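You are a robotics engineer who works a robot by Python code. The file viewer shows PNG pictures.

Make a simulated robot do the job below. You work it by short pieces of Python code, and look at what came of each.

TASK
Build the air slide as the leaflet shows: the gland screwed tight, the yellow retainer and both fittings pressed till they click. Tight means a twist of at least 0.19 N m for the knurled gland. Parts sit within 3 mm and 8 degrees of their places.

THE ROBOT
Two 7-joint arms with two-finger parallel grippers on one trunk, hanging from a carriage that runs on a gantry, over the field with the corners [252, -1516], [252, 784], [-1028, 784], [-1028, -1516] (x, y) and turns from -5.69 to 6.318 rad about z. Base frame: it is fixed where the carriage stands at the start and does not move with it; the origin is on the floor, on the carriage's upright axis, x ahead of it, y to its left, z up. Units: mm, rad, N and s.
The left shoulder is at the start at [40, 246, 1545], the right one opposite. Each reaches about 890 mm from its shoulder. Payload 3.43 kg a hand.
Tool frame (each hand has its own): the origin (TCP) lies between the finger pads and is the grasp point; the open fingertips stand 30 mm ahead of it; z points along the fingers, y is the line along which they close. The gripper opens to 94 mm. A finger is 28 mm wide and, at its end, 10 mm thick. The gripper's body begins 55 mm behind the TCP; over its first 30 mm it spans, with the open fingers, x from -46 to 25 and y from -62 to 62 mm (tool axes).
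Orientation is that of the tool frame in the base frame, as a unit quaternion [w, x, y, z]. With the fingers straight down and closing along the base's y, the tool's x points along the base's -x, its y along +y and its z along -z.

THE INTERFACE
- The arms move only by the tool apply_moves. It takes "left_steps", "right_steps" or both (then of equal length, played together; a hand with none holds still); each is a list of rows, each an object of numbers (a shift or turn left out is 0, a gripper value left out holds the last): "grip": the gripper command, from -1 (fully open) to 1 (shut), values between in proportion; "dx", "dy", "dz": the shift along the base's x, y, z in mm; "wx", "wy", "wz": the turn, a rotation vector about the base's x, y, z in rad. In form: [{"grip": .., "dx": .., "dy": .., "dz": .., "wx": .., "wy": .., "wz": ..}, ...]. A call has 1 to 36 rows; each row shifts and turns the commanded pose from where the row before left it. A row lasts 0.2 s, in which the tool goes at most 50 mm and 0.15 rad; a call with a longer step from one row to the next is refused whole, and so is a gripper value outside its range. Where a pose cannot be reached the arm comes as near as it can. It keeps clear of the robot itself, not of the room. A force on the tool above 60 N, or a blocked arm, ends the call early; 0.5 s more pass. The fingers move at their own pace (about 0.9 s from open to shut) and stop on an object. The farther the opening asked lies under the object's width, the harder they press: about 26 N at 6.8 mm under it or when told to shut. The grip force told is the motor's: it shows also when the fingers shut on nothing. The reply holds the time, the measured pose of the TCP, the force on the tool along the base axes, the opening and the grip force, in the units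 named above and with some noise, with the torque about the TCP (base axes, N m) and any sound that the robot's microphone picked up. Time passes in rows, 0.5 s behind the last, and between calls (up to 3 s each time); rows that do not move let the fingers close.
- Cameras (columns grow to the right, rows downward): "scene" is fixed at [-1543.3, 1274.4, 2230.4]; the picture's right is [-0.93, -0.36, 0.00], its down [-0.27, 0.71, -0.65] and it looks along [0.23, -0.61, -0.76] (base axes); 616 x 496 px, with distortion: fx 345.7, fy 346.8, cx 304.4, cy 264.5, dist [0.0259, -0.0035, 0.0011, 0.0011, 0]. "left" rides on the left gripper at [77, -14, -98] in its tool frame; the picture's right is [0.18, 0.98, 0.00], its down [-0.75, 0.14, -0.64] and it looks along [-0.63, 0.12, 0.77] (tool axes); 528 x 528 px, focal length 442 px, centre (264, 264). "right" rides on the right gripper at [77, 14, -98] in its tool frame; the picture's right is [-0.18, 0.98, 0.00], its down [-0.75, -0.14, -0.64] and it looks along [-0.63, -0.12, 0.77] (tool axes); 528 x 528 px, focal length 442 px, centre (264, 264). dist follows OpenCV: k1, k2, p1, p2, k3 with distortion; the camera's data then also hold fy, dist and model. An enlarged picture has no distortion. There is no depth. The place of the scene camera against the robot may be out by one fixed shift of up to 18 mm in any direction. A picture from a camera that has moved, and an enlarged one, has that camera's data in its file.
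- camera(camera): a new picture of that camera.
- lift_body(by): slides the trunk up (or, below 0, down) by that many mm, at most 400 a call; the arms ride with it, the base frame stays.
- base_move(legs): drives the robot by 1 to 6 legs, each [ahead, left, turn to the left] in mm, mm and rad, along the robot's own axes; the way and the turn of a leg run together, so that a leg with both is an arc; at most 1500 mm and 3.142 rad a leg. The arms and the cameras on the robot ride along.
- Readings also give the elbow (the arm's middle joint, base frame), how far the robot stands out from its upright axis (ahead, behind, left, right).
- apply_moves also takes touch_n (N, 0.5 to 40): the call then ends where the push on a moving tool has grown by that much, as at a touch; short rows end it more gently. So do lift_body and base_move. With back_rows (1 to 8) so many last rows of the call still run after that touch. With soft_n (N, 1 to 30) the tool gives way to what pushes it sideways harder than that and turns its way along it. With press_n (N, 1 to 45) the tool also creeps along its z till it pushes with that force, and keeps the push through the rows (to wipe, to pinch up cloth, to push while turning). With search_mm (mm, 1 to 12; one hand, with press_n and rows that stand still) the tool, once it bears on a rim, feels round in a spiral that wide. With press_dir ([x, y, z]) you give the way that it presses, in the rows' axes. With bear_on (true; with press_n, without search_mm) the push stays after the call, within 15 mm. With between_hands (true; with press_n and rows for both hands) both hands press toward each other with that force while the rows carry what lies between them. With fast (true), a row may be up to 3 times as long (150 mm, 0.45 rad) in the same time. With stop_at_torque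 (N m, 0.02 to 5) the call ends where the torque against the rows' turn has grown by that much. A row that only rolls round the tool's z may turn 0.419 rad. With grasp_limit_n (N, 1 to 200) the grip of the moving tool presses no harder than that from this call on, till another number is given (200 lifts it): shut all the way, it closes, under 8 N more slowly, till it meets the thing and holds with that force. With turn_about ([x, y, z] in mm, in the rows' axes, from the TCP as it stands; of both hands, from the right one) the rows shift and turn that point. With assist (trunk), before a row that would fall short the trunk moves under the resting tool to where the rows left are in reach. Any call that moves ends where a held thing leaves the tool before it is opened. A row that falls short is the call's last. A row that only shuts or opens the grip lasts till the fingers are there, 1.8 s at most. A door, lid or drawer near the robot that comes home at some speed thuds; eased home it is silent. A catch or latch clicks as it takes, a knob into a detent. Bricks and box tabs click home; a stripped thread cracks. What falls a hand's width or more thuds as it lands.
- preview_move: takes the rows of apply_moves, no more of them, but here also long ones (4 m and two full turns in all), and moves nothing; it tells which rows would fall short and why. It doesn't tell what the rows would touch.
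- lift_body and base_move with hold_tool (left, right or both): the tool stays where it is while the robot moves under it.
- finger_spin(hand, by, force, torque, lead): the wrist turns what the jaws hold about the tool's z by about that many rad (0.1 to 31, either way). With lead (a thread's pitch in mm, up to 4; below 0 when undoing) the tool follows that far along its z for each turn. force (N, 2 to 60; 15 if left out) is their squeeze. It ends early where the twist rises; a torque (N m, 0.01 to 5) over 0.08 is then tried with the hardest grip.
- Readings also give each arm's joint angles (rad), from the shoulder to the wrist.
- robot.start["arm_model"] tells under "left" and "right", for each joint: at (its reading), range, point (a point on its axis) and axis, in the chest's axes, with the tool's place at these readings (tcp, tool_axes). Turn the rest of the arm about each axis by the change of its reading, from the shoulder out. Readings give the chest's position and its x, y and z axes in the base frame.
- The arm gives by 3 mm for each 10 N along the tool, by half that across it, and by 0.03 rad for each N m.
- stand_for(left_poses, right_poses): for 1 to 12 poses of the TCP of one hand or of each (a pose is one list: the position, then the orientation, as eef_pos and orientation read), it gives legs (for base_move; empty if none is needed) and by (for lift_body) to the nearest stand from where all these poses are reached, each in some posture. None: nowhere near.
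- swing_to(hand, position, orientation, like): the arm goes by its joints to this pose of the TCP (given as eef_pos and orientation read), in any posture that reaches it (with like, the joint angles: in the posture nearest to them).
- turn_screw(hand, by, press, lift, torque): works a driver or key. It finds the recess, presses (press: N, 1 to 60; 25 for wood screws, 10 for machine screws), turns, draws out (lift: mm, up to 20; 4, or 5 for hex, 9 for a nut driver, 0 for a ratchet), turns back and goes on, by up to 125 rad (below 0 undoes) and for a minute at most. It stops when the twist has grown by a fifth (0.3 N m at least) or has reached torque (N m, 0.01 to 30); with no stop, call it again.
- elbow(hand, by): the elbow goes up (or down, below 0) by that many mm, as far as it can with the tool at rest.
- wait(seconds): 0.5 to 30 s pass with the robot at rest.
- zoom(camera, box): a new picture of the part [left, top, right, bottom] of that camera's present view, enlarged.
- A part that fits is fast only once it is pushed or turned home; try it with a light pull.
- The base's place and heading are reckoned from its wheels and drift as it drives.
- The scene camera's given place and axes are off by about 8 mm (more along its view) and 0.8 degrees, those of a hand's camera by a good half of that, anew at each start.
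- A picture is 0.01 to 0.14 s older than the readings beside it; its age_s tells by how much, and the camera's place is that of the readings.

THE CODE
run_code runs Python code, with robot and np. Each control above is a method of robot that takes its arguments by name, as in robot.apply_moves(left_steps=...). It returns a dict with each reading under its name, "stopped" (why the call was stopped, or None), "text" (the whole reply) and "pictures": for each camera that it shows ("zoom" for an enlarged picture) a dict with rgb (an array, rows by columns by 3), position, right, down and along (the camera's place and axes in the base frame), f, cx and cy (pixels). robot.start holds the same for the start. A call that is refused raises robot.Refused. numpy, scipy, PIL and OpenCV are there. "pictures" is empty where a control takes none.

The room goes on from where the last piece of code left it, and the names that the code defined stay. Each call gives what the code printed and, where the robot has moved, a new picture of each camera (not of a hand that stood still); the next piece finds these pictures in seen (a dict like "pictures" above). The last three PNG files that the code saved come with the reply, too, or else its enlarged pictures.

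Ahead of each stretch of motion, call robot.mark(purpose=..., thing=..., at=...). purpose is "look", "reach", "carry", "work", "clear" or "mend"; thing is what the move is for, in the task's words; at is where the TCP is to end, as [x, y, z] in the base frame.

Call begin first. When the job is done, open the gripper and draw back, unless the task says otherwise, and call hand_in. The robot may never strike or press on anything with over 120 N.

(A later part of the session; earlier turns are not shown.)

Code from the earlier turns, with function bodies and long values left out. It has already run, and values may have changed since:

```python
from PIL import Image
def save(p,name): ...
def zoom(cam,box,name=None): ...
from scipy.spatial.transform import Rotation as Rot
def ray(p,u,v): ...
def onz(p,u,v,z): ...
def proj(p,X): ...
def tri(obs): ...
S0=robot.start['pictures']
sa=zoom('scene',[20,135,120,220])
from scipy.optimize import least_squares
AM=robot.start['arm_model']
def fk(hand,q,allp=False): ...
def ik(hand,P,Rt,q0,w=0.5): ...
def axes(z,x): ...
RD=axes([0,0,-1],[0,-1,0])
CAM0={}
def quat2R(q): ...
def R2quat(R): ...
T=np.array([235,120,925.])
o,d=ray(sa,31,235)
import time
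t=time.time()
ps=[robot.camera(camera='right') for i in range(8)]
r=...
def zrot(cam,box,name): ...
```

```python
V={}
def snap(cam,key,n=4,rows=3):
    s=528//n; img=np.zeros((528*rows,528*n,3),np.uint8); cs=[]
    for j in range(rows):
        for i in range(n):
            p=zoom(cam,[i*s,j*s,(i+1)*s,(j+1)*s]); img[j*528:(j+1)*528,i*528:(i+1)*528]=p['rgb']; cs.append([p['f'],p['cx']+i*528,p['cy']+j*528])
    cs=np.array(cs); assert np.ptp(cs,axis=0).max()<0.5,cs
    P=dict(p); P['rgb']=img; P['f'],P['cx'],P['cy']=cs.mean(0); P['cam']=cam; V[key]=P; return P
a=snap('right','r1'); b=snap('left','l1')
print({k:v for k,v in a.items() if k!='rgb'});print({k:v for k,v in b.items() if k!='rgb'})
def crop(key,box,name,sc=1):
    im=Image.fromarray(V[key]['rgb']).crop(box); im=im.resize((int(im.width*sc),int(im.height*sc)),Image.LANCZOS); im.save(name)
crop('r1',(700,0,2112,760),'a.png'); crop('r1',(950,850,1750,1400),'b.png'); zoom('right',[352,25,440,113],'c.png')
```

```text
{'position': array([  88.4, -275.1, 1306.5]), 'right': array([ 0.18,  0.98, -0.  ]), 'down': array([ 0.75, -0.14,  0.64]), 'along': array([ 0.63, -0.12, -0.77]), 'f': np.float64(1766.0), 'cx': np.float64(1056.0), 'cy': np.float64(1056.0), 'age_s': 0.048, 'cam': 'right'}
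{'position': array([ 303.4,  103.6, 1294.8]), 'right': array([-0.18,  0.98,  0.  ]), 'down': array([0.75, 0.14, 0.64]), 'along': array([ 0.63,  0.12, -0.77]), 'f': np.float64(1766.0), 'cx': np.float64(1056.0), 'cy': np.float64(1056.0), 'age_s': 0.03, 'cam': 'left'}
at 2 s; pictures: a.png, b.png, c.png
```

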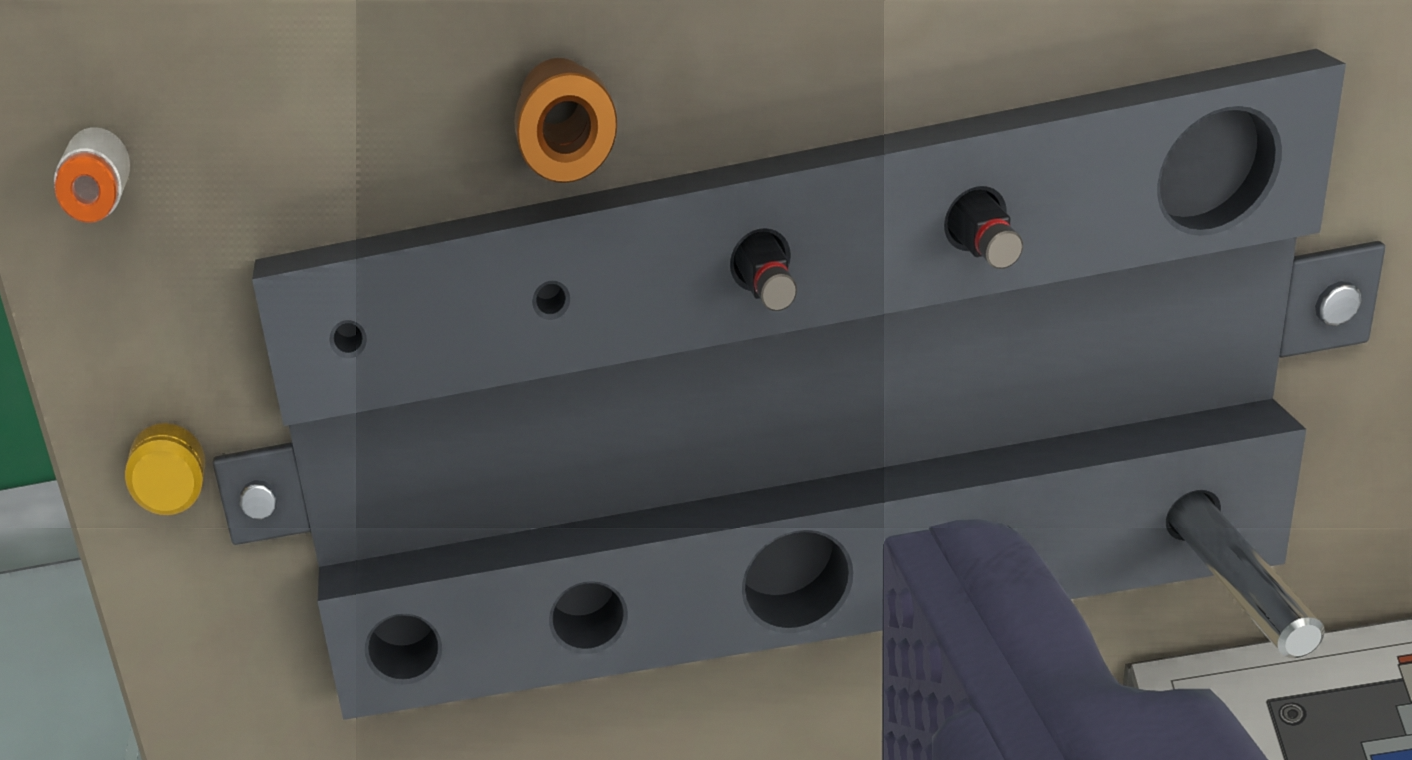

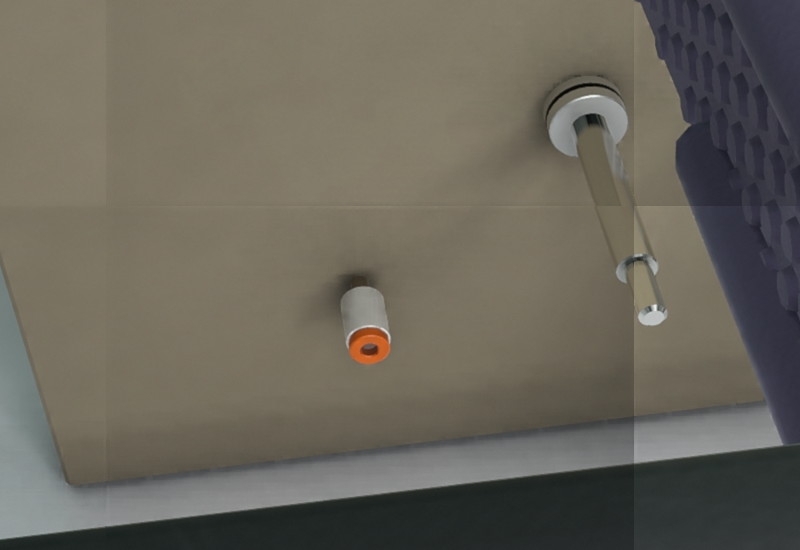

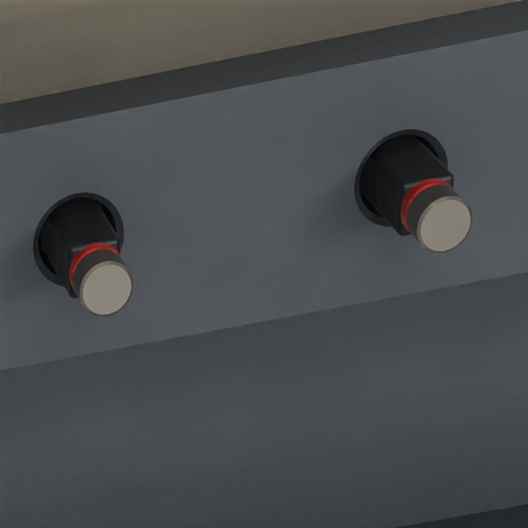

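```python
a=V['r1']
print(tri([(S0['right'],328.5,244.5),(a,950+70,850+486)]), tri([(S0['right'],400+465/4.125,440/4.125),(a,950+588,850+126)]))
print(onz(a,950+586,850+110,830),onz(a,950+652,850+316,925))
# finger geometry in the tool frame
for h in ('left','right'):
    CAM0[h]=(np.array([77,14. if h=='right' else -14.,-98]),CAM0[h][1])
def toolview(h,f=441.5,c=264):
    t,R=CAM0[h]; return dict(position=t,right=R[:,0],down=R[:,1],along=R[:,2],f=f,cx=c,cy=c)
tv=toolview('right')
for u,v,y in ((104,185,-47),(135,247,-47),(397,135,47),(396,208,47),(100,364,-47),(433,322,47)):
    o,d=ray(tv,u,v); print(o+d*(y-o[1])/d[1])
crop('r1',(0,680,620,1520),'a.png'); crop('r1',(1500,480,2112,1320),'b.png')
```

```text
(array([ 607.1 , -387.23,  845.74]), [0.42, 0.42]) (array([ 454.97, -186.84,  857.6 ]), [1.06, 1.06])
[ 469.39 -182.82  830.  ] [ 474.66 -182.94  925.  ]
[ 18.71 -47.    21.83]
[ -6.56 -47.    22.78]
[ 6.85 47.   45.56]
[-23.62  47.    46.54]
[ -9.73 -47.   -24.42]
[-33.37  47.    -3.91]
at 2 s; pictures: a.png, b.png
```

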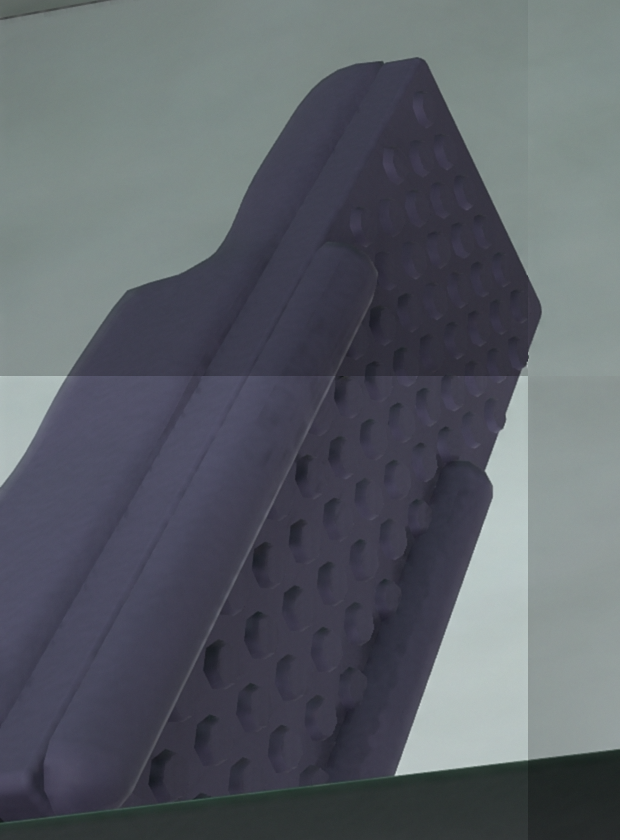

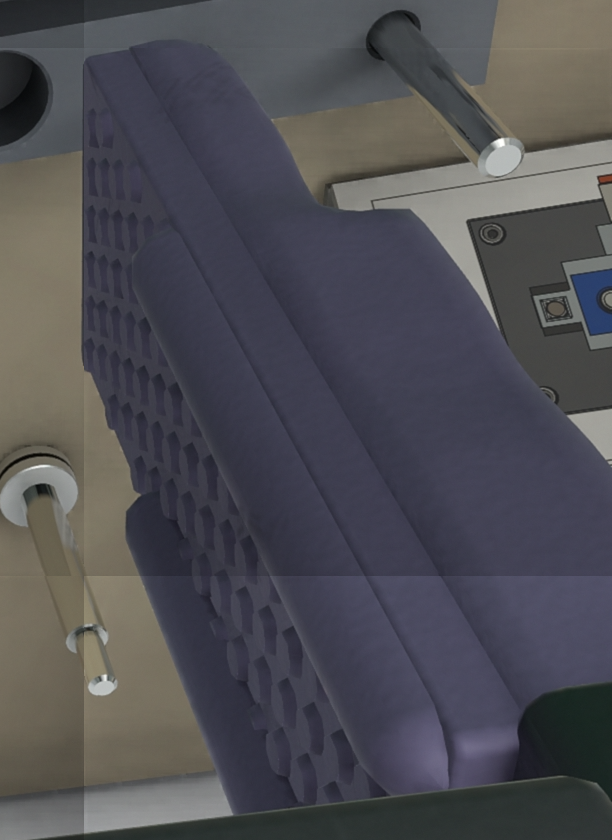

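```python
for n,(u,v,z) in dict(fit2=(700+86,187,878),ret=(700+164,478,860),bush=(700+568,125,876),d1=(700+1004,249,884),d2=(700+778,292,884),rod1=(700+1302,638,925)).items(): print(n,onz(V['r1'],u,v,z))
def pose(h,p=None):
    if p is None: p=robot.camera(camera=h)['pictures'][h]
    Rc=np.c_[p['right'],p['down'],p['along']]; U,_,Vt=np.linalg.svd(Rc@CAM0[h][1].T); R=U@Vt
    return np.array(p['position'])-R@CAM0[h][0],R
print(pose('left'),pose('right'))
def mkrows(P0,R0,wps,grip=None,v=45,w=0.14,nmin=1):
    rows=[]
    for P1,R1 in wps:
        P1=np.array(P1,float); d=P1-P0; rv=Rot.from_matrix(R1@R0.T).as_rotvec()
        n=int(max(nmin,np.ceil(np.linalg.norm(d)/v),np.ceil(np.linalg.norm(rv)/w)))
        for i in range(n): rows.append(dict(zip(('dx','dy','dz','wx','wy','wz'),[float(x) for x in np.r_[d,rv]/n])))
        P0,R0=P1,R1
    if grip is not None: rows[0]['grip']=float(grip)
    return rows
T=np.array([225,120,935.]); ch=np.array([-157,131,1415.])
for az,el,D in ((60,22,420),(65,22,400),(70,22,400)):
    a=np.radians(az);e=np.radians(el);hd=np.array([np.cos(a),-np.sin(a),0])
    C=T-D*(hd*np.cos(e)-np.array([0,0,1])*np.sin(e))
    t=np.radians(50-el+5); a2=a+np.radians(7);h2=np.array([np.cos(a2),-np.sin(a2),0])
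    Rt=axes(h2*np.sin(t)+np.array([0,0,-1])*np.cos(t),-h2); P=C-Rt@CAM0['left'][0]
    q,er,mg=ik('left',P-ch,Rt,np.array([0,1.3,-0.5,2.2,-0.7,0,0.7]))
    print(az,el,C.round(),P.round(),q,round(er,1),round(mg,2),(fk('left',q,True)[2][3]+ch).round())
    LP,LR,Lq=P,Rt,q
Pl,Rl=pose('left')
rows=mkrows(Pl,Rl,[(LP+[0,0,130],LR)]); print(len(rows)); print(robot.preview_move(left_steps=rows)['text'])
Pr,Rr=pose('right')
print(robot.preview_move(right_steps=mkrows(Pr,Rr,[([455,-186,1180],RD),([455,-186,1060],RD),([225,120,1100],RD)]))['text'])
for P in ([455,-186,1050],[455,-186,940],[225,120,960],[225,120,1060]):
    print(ik('right',np.array(P)-ch,RD,np.array([0.7,0.7,-0.7,1.4,-1.0,-0.9,0.])))
```

```text
fit2 [ 180.48 -354.5   878.  ]
ret [ 255.24 -357.57  860.  ]
bush [ 188.36 -246.79  876.  ]
d1 [ 229.91 -153.39  884.  ]
d2 [ 229.9  -203.82  884.  ]
rod1 [317.68 -92.32 925.  ]
(array([ 380.44,  117.67, 1196.84]), array([[-1., -0.,  0.],
       [-0.,  1.,  0.],
       [-0.,  0., -1.]])) (array([ 165.48, -289.28, 1208.59]), array([[-1.,  0.,  0.],
       [ 0.,  1., -0.],
       [-0., -0., -1.]]))
60 22 [  30.  457. 1092.] [  89.  354. 1052.] [-0.5   0.75  0.26  2.5  -1.45 -0.37  0.88] 0.2 0.01 [-206.  613. 1186.]
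65 22 [  68.  456. 1085.] [ 118.  348. 1045.] [-0.01  1.4  -0.57  2.43 -0.77 -0.24  0.93] 0.0 0.09 [ -91.  709. 1342.]
70 22 [  98.  469. 1085.] [ 138.  357. 1045.] [ 0.1   1.35 -0.58  2.35 -0.88 -0.14  0.87] 0.0 0.17 [ -82.  704. 1328.]
11
left hand would fall short: row 1, 2, 3, 4, 5, 6, 7, 8, 9, 10, 11 (row 1: the arm would meet the robot's body; short by 8.0 mm and 0.035 rad; another posture of the arm reaches the last pose; with assist the robot looks for a place from which the rows are in reach)
right hand would fall short: row 10, 11, 12, 13, 14, 15, 20, 21, 22, 23, 24 (row 10: joint 1, 2 at its end (1 is at the shoulder); short by 28.0 mm and 0.14 rad; the last pose is in reach with the trunk moved by 50.0 mm; with assist the robot looks for a place from which the rows are in reach)
(array([ 1.37,  0.54, -1.48,  0.89, -1.45, -0.13,  0.33]), np.float64(0.005514454708812027), np.float64(0.016509862555486032))
(array([ 0.91,  0.32, -0.36,  0.55, -1.26, -1.07, -0.37]), np.float64(0.003591045718562734), np.float64(0.21013452621399664))
(array([ 1.2 ,  0.21, -1.71,  1.62, -1.37, -0.38,  1.39]), np.float64(0.005479851107404064), np.float64(0.09902584547627602))
(array([ 1.52,  0.21, -1.79,  1.83, -1.36, -0.11,  1.61]), np.float64(0.004872665257992444), np.float64(0.10787849771154479))
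at 2 s; pictures: scene
```

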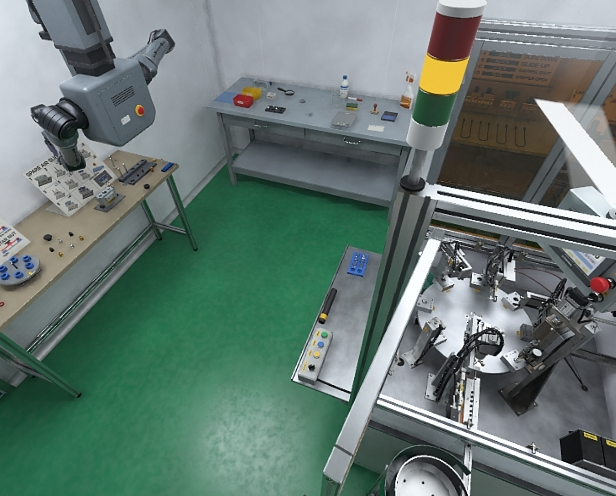

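```python
def scan(hand,P,Rt,ch,q):
    rg=np.array(AM[hand]['range']); out=[]
    for q3 in np.arange(-2.0,0.61,0.25):
        def f(x):
            qq=np.r_[x[:2],q3,x[2:]]; p,r=fk(hand,qq); return np.r_[p-(np.array(P)-ch),300*Rot.from_matrix(r@Rt.T).as_rotvec()]
        s=least_squares(f,np.r_[q[:2],q[3:]]); q=np.r_[s.x[:2],q3,s.x[2:]]
        print('   ',q,round(np.linalg.norm(s.fun),1),np.min(np.minimum(q-rg[:,0],rg[:,1]-q)).round(2),(fk(hand,q,True)[2][3]+ch).round())
ch=np.array([-157,131,1445.])
for P in ([455,-186,1080],[455,-186,945],[225,120,970],[225,120,1060]):
    print(P); scan('right',P,RD,ch,np.array([1.3,0.4,-1.8,1.3,-1.3,-0.1,1.]))
```

```text
[455, -186, 1080]
    [ 1.58  0.52 -2.    1.02 -1.21  0.23  0.53] 0.0 0.25 [ 191. -260. 1436.]
    [ 1.48  0.54 -1.75  0.95 -1.34  0.07  0.43] 0.0 0.13 [ 187. -263. 1411.]
    [ 1.37  0.54 -1.5   0.89 -1.44 -0.11  0.34] 0.0 0.02 [ 184. -262. 1387.]
    [ 1.28  0.52 -1.25  0.84 -1.53 -0.3   0.27] 0.0 -0.06 [ 182. -258. 1366.]
    [ 1.2   0.49 -1.    0.78 -1.6  -0.5   0.21] 0.0 -0.13 [ 179. -250. 1347.]
    [ 1.13  0.44 -0.75  0.73 -1.66 -0.72  0.15] 0.0 -0.19 [ 178. -240. 1330.]
    [ 1.08  0.38 -0.5   0.67 -1.72 -0.95  0.1 ] 0.0 -0.25 [ 178. -227. 1317.]
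    [ 1.04  0.32 -0.25  0.62 -1.76 -1.19  0.06] 0.0 -0.3 [ 178. -213. 1308.]
    [ 1.03  0.25  0.    0.56 -1.81 -1.44  0.02] 0.0 -0.34 [ 180. -200. 1302.]
    [ 1.03  0.19  0.25  0.5  -1.85 -1.69 -0.01] 0.0 -0.38 [ 183. -187. 1301.]
    [ 1.05  0.14  0.5   0.44 -1.88 -1.95 -0.05] 0.0 -0.41 [ 185. -177. 1302.]
[455, -186, 945]
    [ 1.29  0.33 -2.    0.59 -1.04  0.26  0.39] 0.0 0.42 [ 196. -198. 1340.]
    [ 1.22  0.32 -1.75  0.48 -1.14  0.09  0.21] 0.0 0.32 [ 193. -191. 1327.]
    [ 1.17  0.3  -1.5   0.38 -1.2  -0.09  0.05] 0.0 0.27 [ 191. -185. 1318.]
    [ 1.13  0.29 -1.25  0.33 -1.22 -0.3  -0.09] 0.0 0.25 [ 189. -185. 1312.]
    [ 1.08  0.3  -1.    0.34 -1.22 -0.51 -0.2 ] 0.0 0.25 [ 183. -192. 1305.]
    [ 1.02  0.31 -0.75  0.38 -1.2  -0.72 -0.3 ] 0.0 0.27 [ 175. -200. 1292.]
    [ 0.94  0.31 -0.5   0.45 -1.16 -0.93 -0.42] 0.0 0.31 [ 163. -205. 1274.]
    [ 0.84  0.28 -0.25  0.55 -1.09 -1.15 -0.57] 0.0 0.38 [ 148. -203. 1250.]
    [ 0.73  0.21  0.    0.7  -0.89 -1.36 -0.84] 0.0 0.58 [ 126. -187. 1218.]
    [ 0.59  0.1   0.25  0.95 -0.57 -1.55 -1.27] 25.7 0.46 [  95. -157. 1182.]
    [ 0.61  0.05  0.5   1.   -1.16 -1.72 -0.85] 66.0 0.28 [  99. -148. 1185.]
[225, 120, 970]
    [ 1.37  0.14 -2.    1.62 -1.12 -0.22  1.47] 0.0 0.35 [ 213. -135. 1363.]
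    [ 1.18  0.2  -1.75  1.58 -1.31 -0.38  1.36] 0.0 0.15 [ 194. -153. 1312.]
    [ 1.    0.22 -1.5   1.53 -1.48 -0.55  1.27] 0.0 -0.02 [ 168. -158. 1264.]
    [ 0.83  0.19 -1.25  1.49 -1.65 -0.74  1.21] 0.0 -0.18 [ 139. -149. 1223.]
    [ 0.67  0.11 -1.    1.43 -1.83 -0.94  1.17] 0.0 -0.36 [ 107. -127. 1189.]
    [ 0.54 -0.01 -0.75  1.35 -2.07 -1.17  1.21] 0.0 -0.6 [  77.  -90. 1167.]
    [ 0.49 -0.26 -0.5   1.11 -2.82 -1.48  1.81] 1.2 -1.35 [  60.  -13. 1173.]
    [ 0.52 -0.29 -0.25  0.92 -2.55 -1.65  1.35] 37.9 -1.09 [  69.  -11. 1180.]
    [ 1.13 -0.46  0.   -0.61 -2.92 -2.59  1.88] 0.0 -1.45 [ 171.   37. 1345.]
    [ 1.13 -0.37  0.25 -0.66 -2.72 -2.71  1.62] 0.0 -1.25 [ 184.    1. 1336.]
    [ 1.1  -0.29  0.5  -0.72 -2.55 -2.88  1.4 ] 0.0 -1.08 [ 189.  -34. 1319.]
[225, 120, 1060]
    [ 1.61  0.15 -2.    1.81 -1.15 -0.06  1.64] 0.0 0.32 [ 222. -139. 1445.]
    [ 1.4   0.22 -1.75  1.77 -1.39 -0.21  1.55] 0.0 0.07 [ 215. -158. 1382.]
    [ 1.19  0.23 -1.5   1.73 -1.61 -0.36  1.49] 0.0 -0.15 [ 197. -161. 1323.]
    [ 1.    0.19 -1.25  1.68 -1.83 -0.54  1.47] 0.0 -0.37 [ 173. -149. 1270.]
    [ 0.82  0.09 -1.    1.61 -2.09 -0.73  1.5 ] 0.0 -0.62 [ 142. -120. 1224.]
    [ 0.66 -0.07 -0.75  1.53 -2.45 -0.94  1.64] 0.0 -0.98 [ 107.  -70. 1193.]
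    [ 0.51 -0.35 -0.5   1.44 -3.21 -1.09  2.23] 0.0 -1.74 [  59.   15. 1184.]
    [ 0.3  -0.67 -0.25  1.57 -4.01 -0.85  2.79] 0.0 -2.54 [ -12.  100. 1204.]
    [ 0.22 -0.93  0.    1.66 -4.38 -0.59  2.88] 0.0 -2.91 [ -42.  157. 1255.]
    [ 0.26 -1.13  0.25  1.71 -4.61 -0.41  2.86] 0.0 -3.14 [ -48.  188. 1307.]
    [ 0.39 -1.25  0.5   1.74 -4.75 -0.3   2.84] 0.0 -3.28 [ -46.  202. 1344.]
at 2 s; pictures: none, as the robot has not moved
```

```python
ch0=np.array([-157,131,1545.])
Rq,e,mg=ik('right',np.array([430,-195,1205])-ch0,RD,np.array([1.55,0.5,-1.9,1.1,-1.25,0.2,0.5])); print(Rq,e,mg)
for h,q1 in (('right',Rq),('left',Lq)):
    q0=np.array(AM[h]['at'])
    for s in np.linspace(0,1,7):
        P,R,pts=fk(h,q0+(q1-q0)*s,True); print(h,(P+ch0).round(),R[:,2],(pts[3]+ch0).round())
```

```text
[ 1.67  0.63 -2.03  1.22 -1.22  0.21  0.61] 0.0015640261821320011 0.24740508842696185
right [ 164. -289. 1209.] [-0. -0. -1.] [ -44. -444. 1592.]
right [ 163. -321. 1177.] [ 0.    0.13 -0.99] [ -86. -454. 1541.]
right [ 179. -294. 1131.] [-0.    0.3  -0.96] [ -81. -447. 1477.]
right [ 218. -231. 1098.] [-0.04  0.42 -0.91] [ -29. -423. 1430.]
right [ 272. -173. 1093.] [-0.11  0.42 -0.9 ] [  49. -387. 1425.]
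right [ 341. -155. 1121.] [-0.12  0.28 -0.95] [ 126. -342. 1471.]
right [ 430. -195. 1205.] [ 0.  0. -1.] [ 173. -292. 1560.]
left [ 378.  119. 1198.] [ 0. -0. -1.] [  78.  289. 1281.]
left [ 433.  223. 1178.] [ 0.35  0.1  -0.93] [  63.  376. 1256.]
left [ 453.  296. 1185.] [ 0.62  0.1  -0.78] [  36.  464. 1254.]
left [ 436.  329. 1198.] [ 0.76 -0.04 -0.65] [   2.  546. 1275.]
left [ 376.  334. 1197.] [ 0.73 -0.27 -0.63] [ -32.  616. 1318.]
left [ 274.  336. 1183.] [ 0.51 -0.47 -0.72] [ -61.  670. 1381.]
left [ 138.  357. 1175.] [ 0.12 -0.53 -0.84] [ -82.  704. 1458.]
at 2 s; pictures: none, as the robot has not moved
```

```python
def show(r,h='right'):
    print('stopped:',r['stopped'],'| t',r['clock'],'| F',r[h+'_wrist_force'],'T',r[h+'_wrist_torque'],'| gap',r[h+'_finger_gap'],'gf',r[h+'_grasp_force'],'| pos',r[h+'_eef_pos'],'| q',r[h+'_joint angles'],'| chest',r['chest position'])
    known=('clock','left_','right_','trunk travel','robot x','stands out','chest ')
    std=[hh+'_'+k for hh in ('left','right') for k in ('eef_pos','orientation','wrist_force','wrist_torque','finger_gap','grasp_force','joint angles','elbow')]
    for l in r['text'].split('\n'):
        k=l.split(':')[0]
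        if k not in std and not l.startswith(('clock','trunk travel','robot x','stands out','chest ')): print('  >',l)
    P,R=pose(h); print('  campose',P,'z',R[:,2].round(4).tolist(),'x',R[:,0].round(4).tolist())
robot.mark(purpose='clear',thing='left hand out of the way of the air slide',at=(LP+[0,0,145]).tolist())
r=robot.swing_to(hand='left',position=(LP+[0,0,145]).tolist(),orientation=R2quat(LR),like=Lq.tolist()); show(r,'left')
robot.mark(purpose='reach',thing='piston rod',at=[430,-195,1205])
r=robot.swing_to(hand='right',position=[430,-195,1205],orientation=R2quat(RD),like=Rq.tolist()); show(r)
```

```text
stopped: None | t 6.2 | F [0.0, 0.1, 0.8] T [0.0, 0.04, -0.01] | gap 93.9 gf 0.1 | pos [137.9, 357.3, 1190.5] | q [0.084, 1.384, -0.534, 2.377, -0.89, -0.119, 0.902] | chest [-156.9, 130.6, 1546.2]
  campose [ 138.52  356.42 1188.34] z [0.1232, -0.5354, -0.8355] x [-0.1857, 0.8146, -0.5494]
stopped: None | t 11.6 | F [-0.7, 1.0, -0.2] T [-0.02, 0.02, -0.02] | gap 94.1 gf 0.0 | pos [429.7, -195.3, 1205.9] | q [1.676, 0.627, -2.04, 1.222, -1.216, 0.22, 0.614] | chest [-156.9, 130.7, 1546.2]
  campose [ 428.03 -194.82 1204.71] z [-0.0027, 0.0006, -1.0] x [0.0013, -1.0, -0.0006]
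at 12 s; pictures: scene, right, left
```

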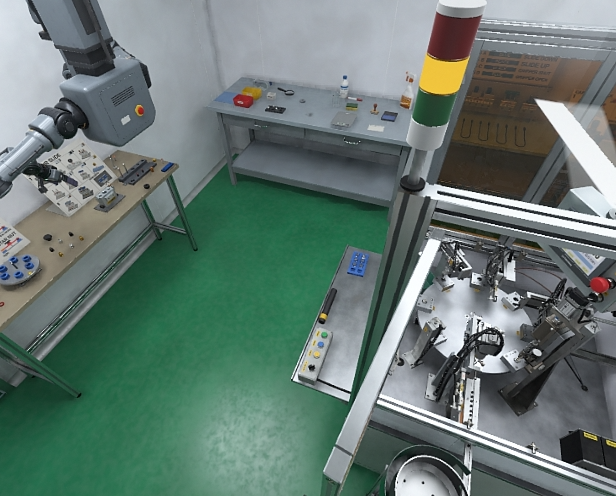

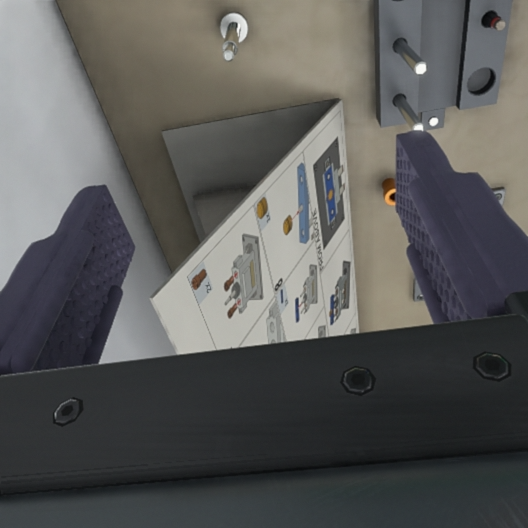

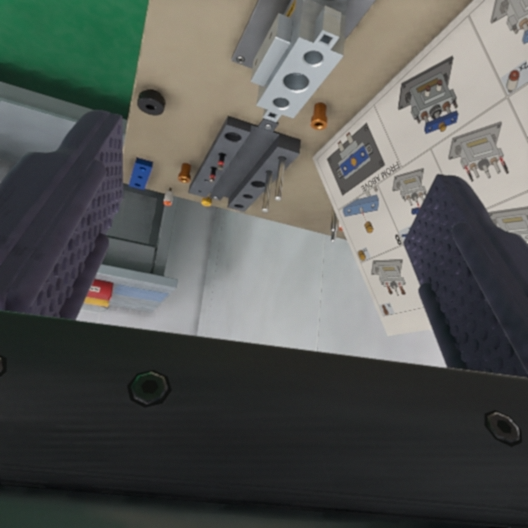

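```python
snap('right','r2'); snap('left','l2')
print('leaflet corner',tri([(seen['right'],151,298),(seen['left'],386,335)]), tri([(seen['right'],342,99),(seen['left'],313,157)]))
robot.mark(purpose='reach',thing='piston rod',at=[430,-195,1060])
r=robot.lift_body(by=-145); show(r); show(r,'left')
snap('right','r3'); snap('left','l3');
```

```text
leaflet corner (array([ 515.24, -101.02, 1112.43]), [0.71, 0.71]) (array([365.8 , -98.55, 848.67]), [2.01, 2.01])
stopped: None | t 13.8 | F [-0.3, 0.6, -0.6] T [-0.03, 0.01, 0.03] | gap 94.1 gf 0.0 | pos [430.4, -194.9, 1060.2] | q [1.684, 0.623, -2.059, 1.227, -1.204, 0.23, 0.621] | chest [-155.4, 130.9, 1401.0]
  campose [ 429.57 -194.08 1059.71] z [-0.0049, 0.001, -1.0] x [0.0019, -1.0, -0.001]
stopped: None | t 13.8 | F [-1.3, 0.0, 0.0] T [-0.03, 0.03, -0.03] | gap 93.9 gf 0.0 | pos [139.2, 356.8, 1045.1] | q [0.103, 1.382, -0.553, 2.375, -0.89, -0.12, 0.902] | chest [-155.4, 130.9, 1401.0]
  campose [ 139.06  356.05 1043.7 ] z [0.1235, -0.5351, -0.8357] x [-0.1858, 0.8148, -0.5491]
at 14 s; pictures: scene, right, left, 114_zoom.png, 115_zoom.png, 116_zoom.png
```

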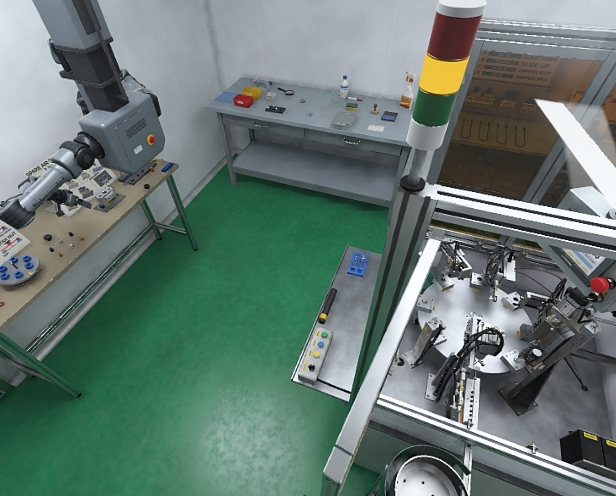

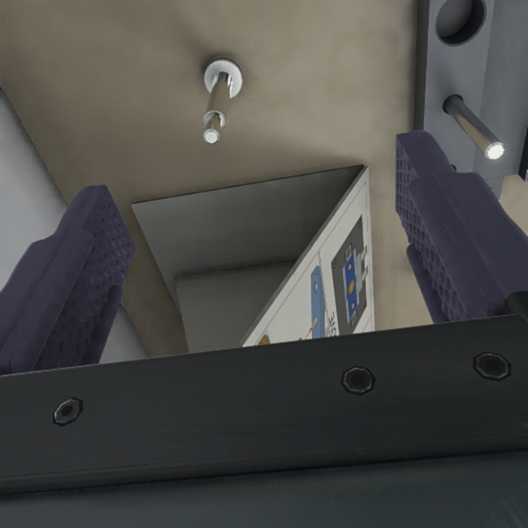

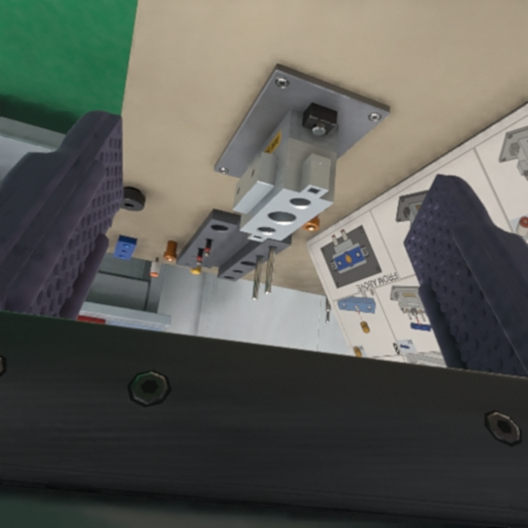

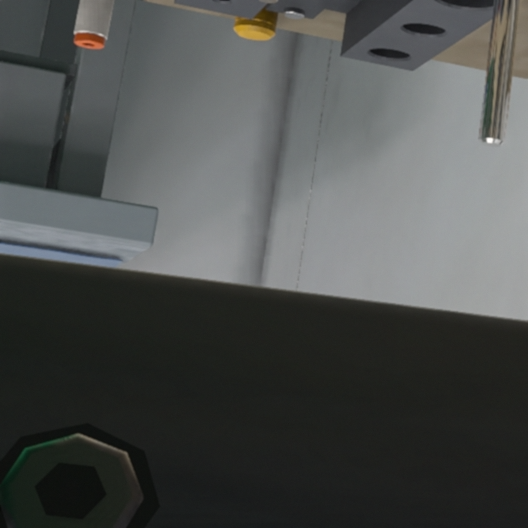

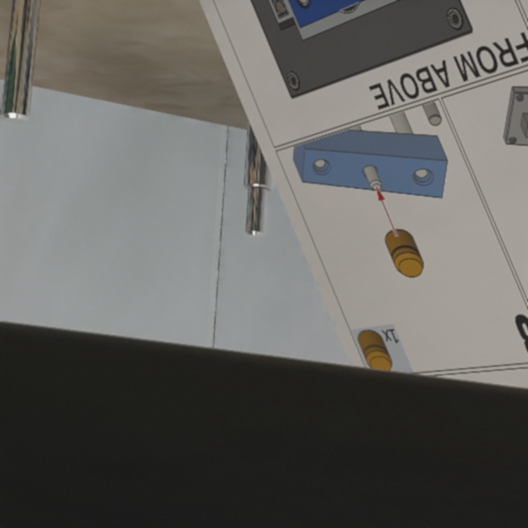

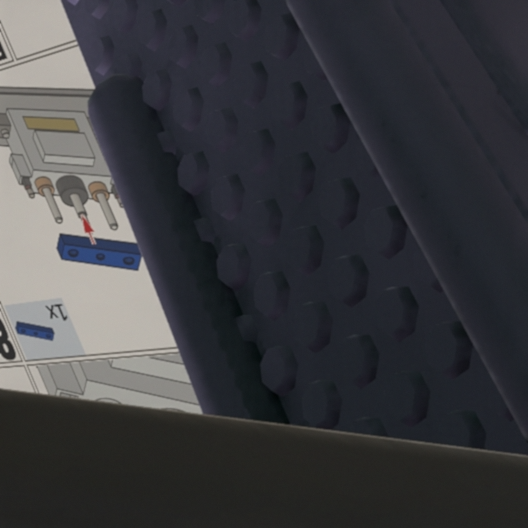

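```python
crop('r2',(600,0,2112,900),'a.png'); crop('r3',(500,0,2112,900),'b.png'); crop('l2',(480,0,1580,1000),'c.png')
```

```text
at 14 s; pictures: a.png, b.png, c.png
```

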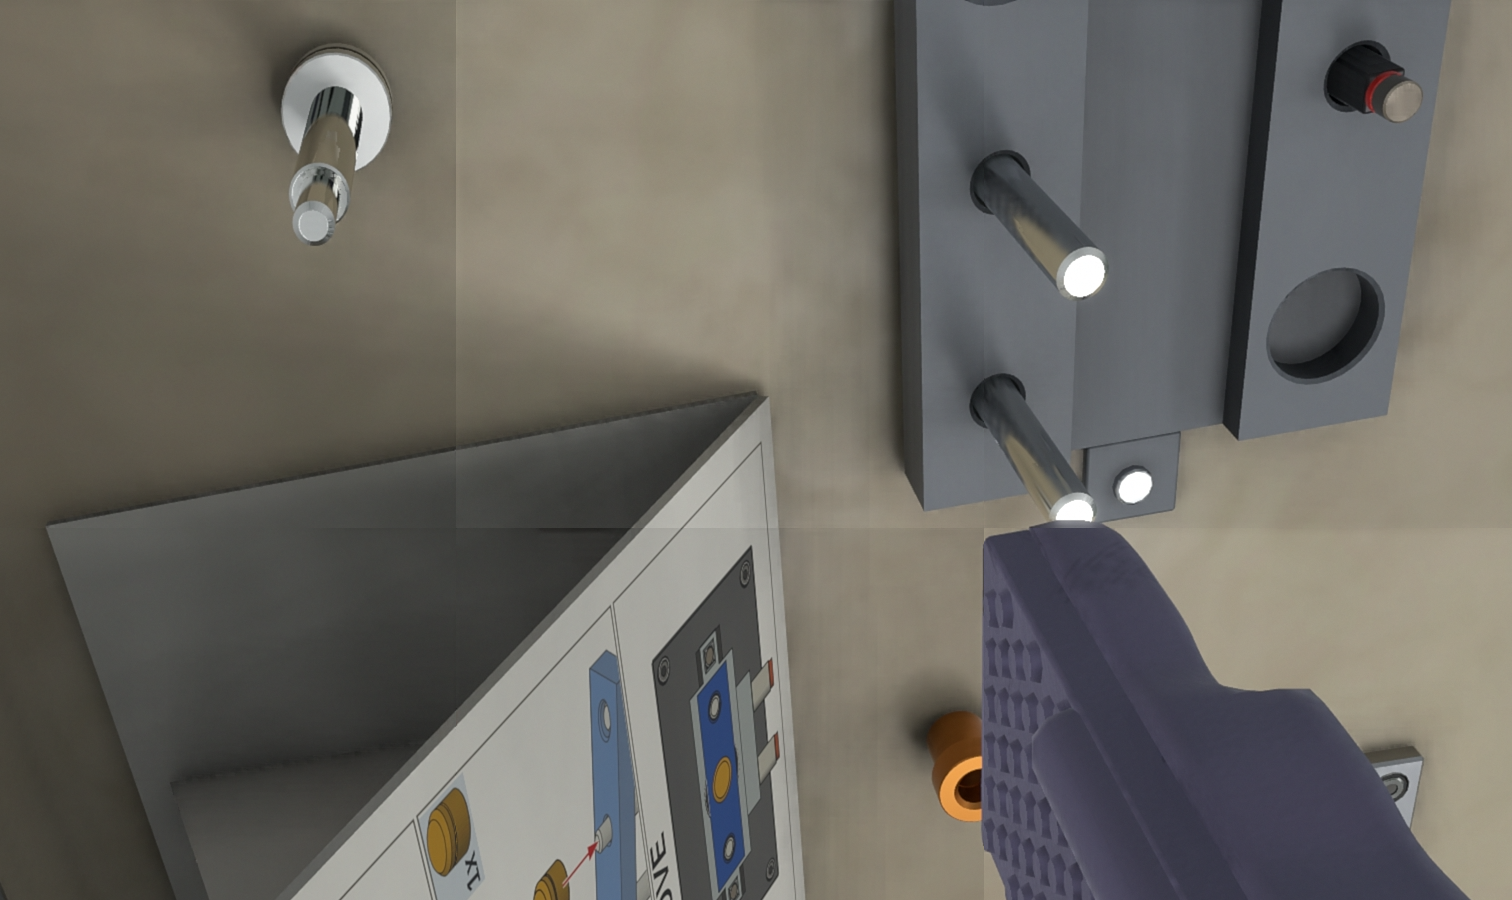

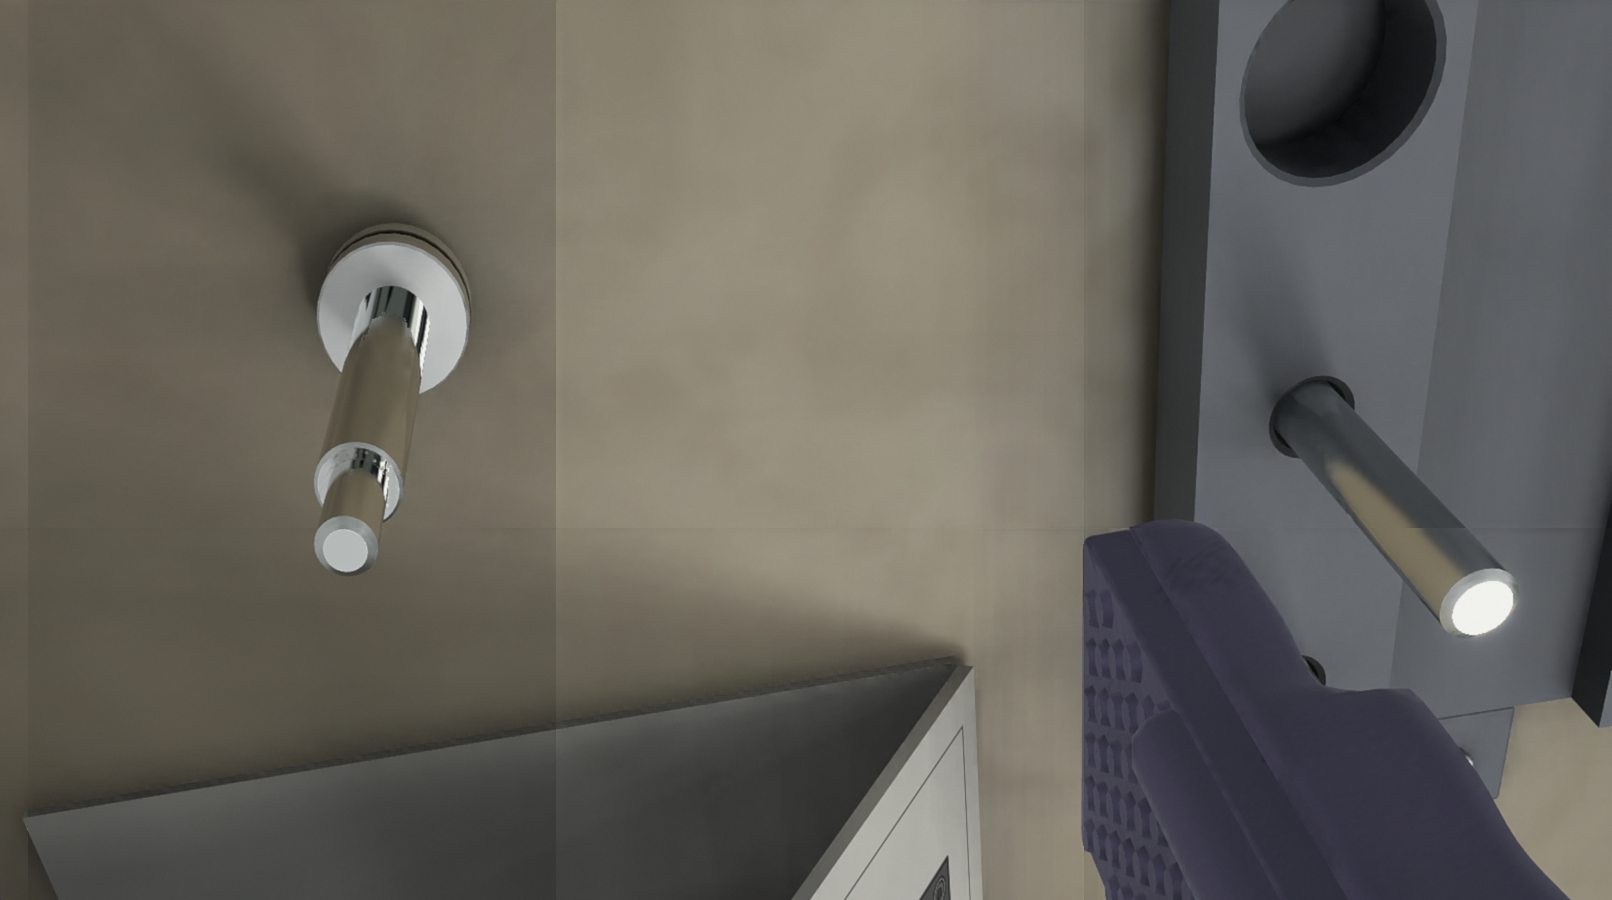

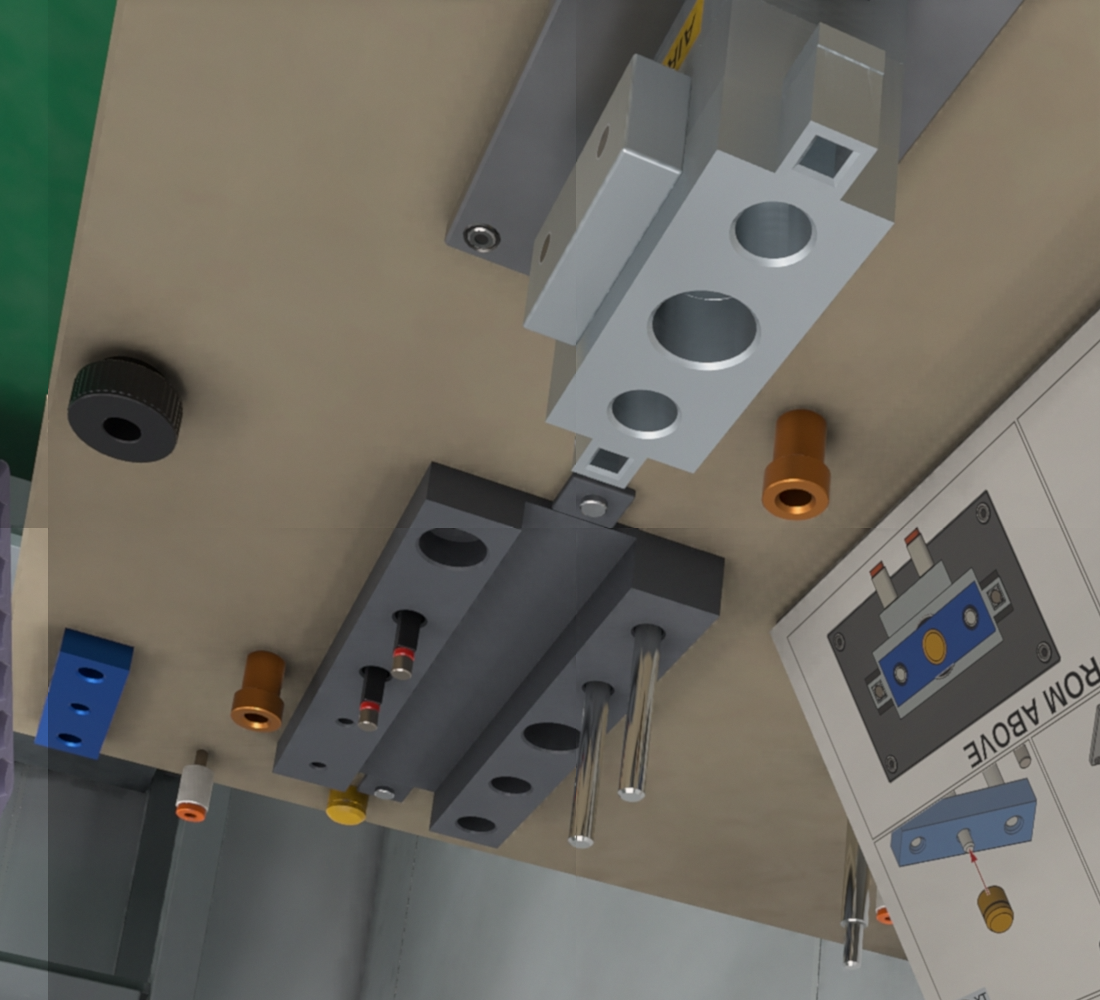

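```python
crop('l3',(440,220,1640,1320),'a.png'); crop('l3',(300,400,560,900),'b.png',2); crop('l3',(1560,660,1900,1060),'c.png',2)
```

```text
at 14 s; pictures: a.png, b.png, c.png
```

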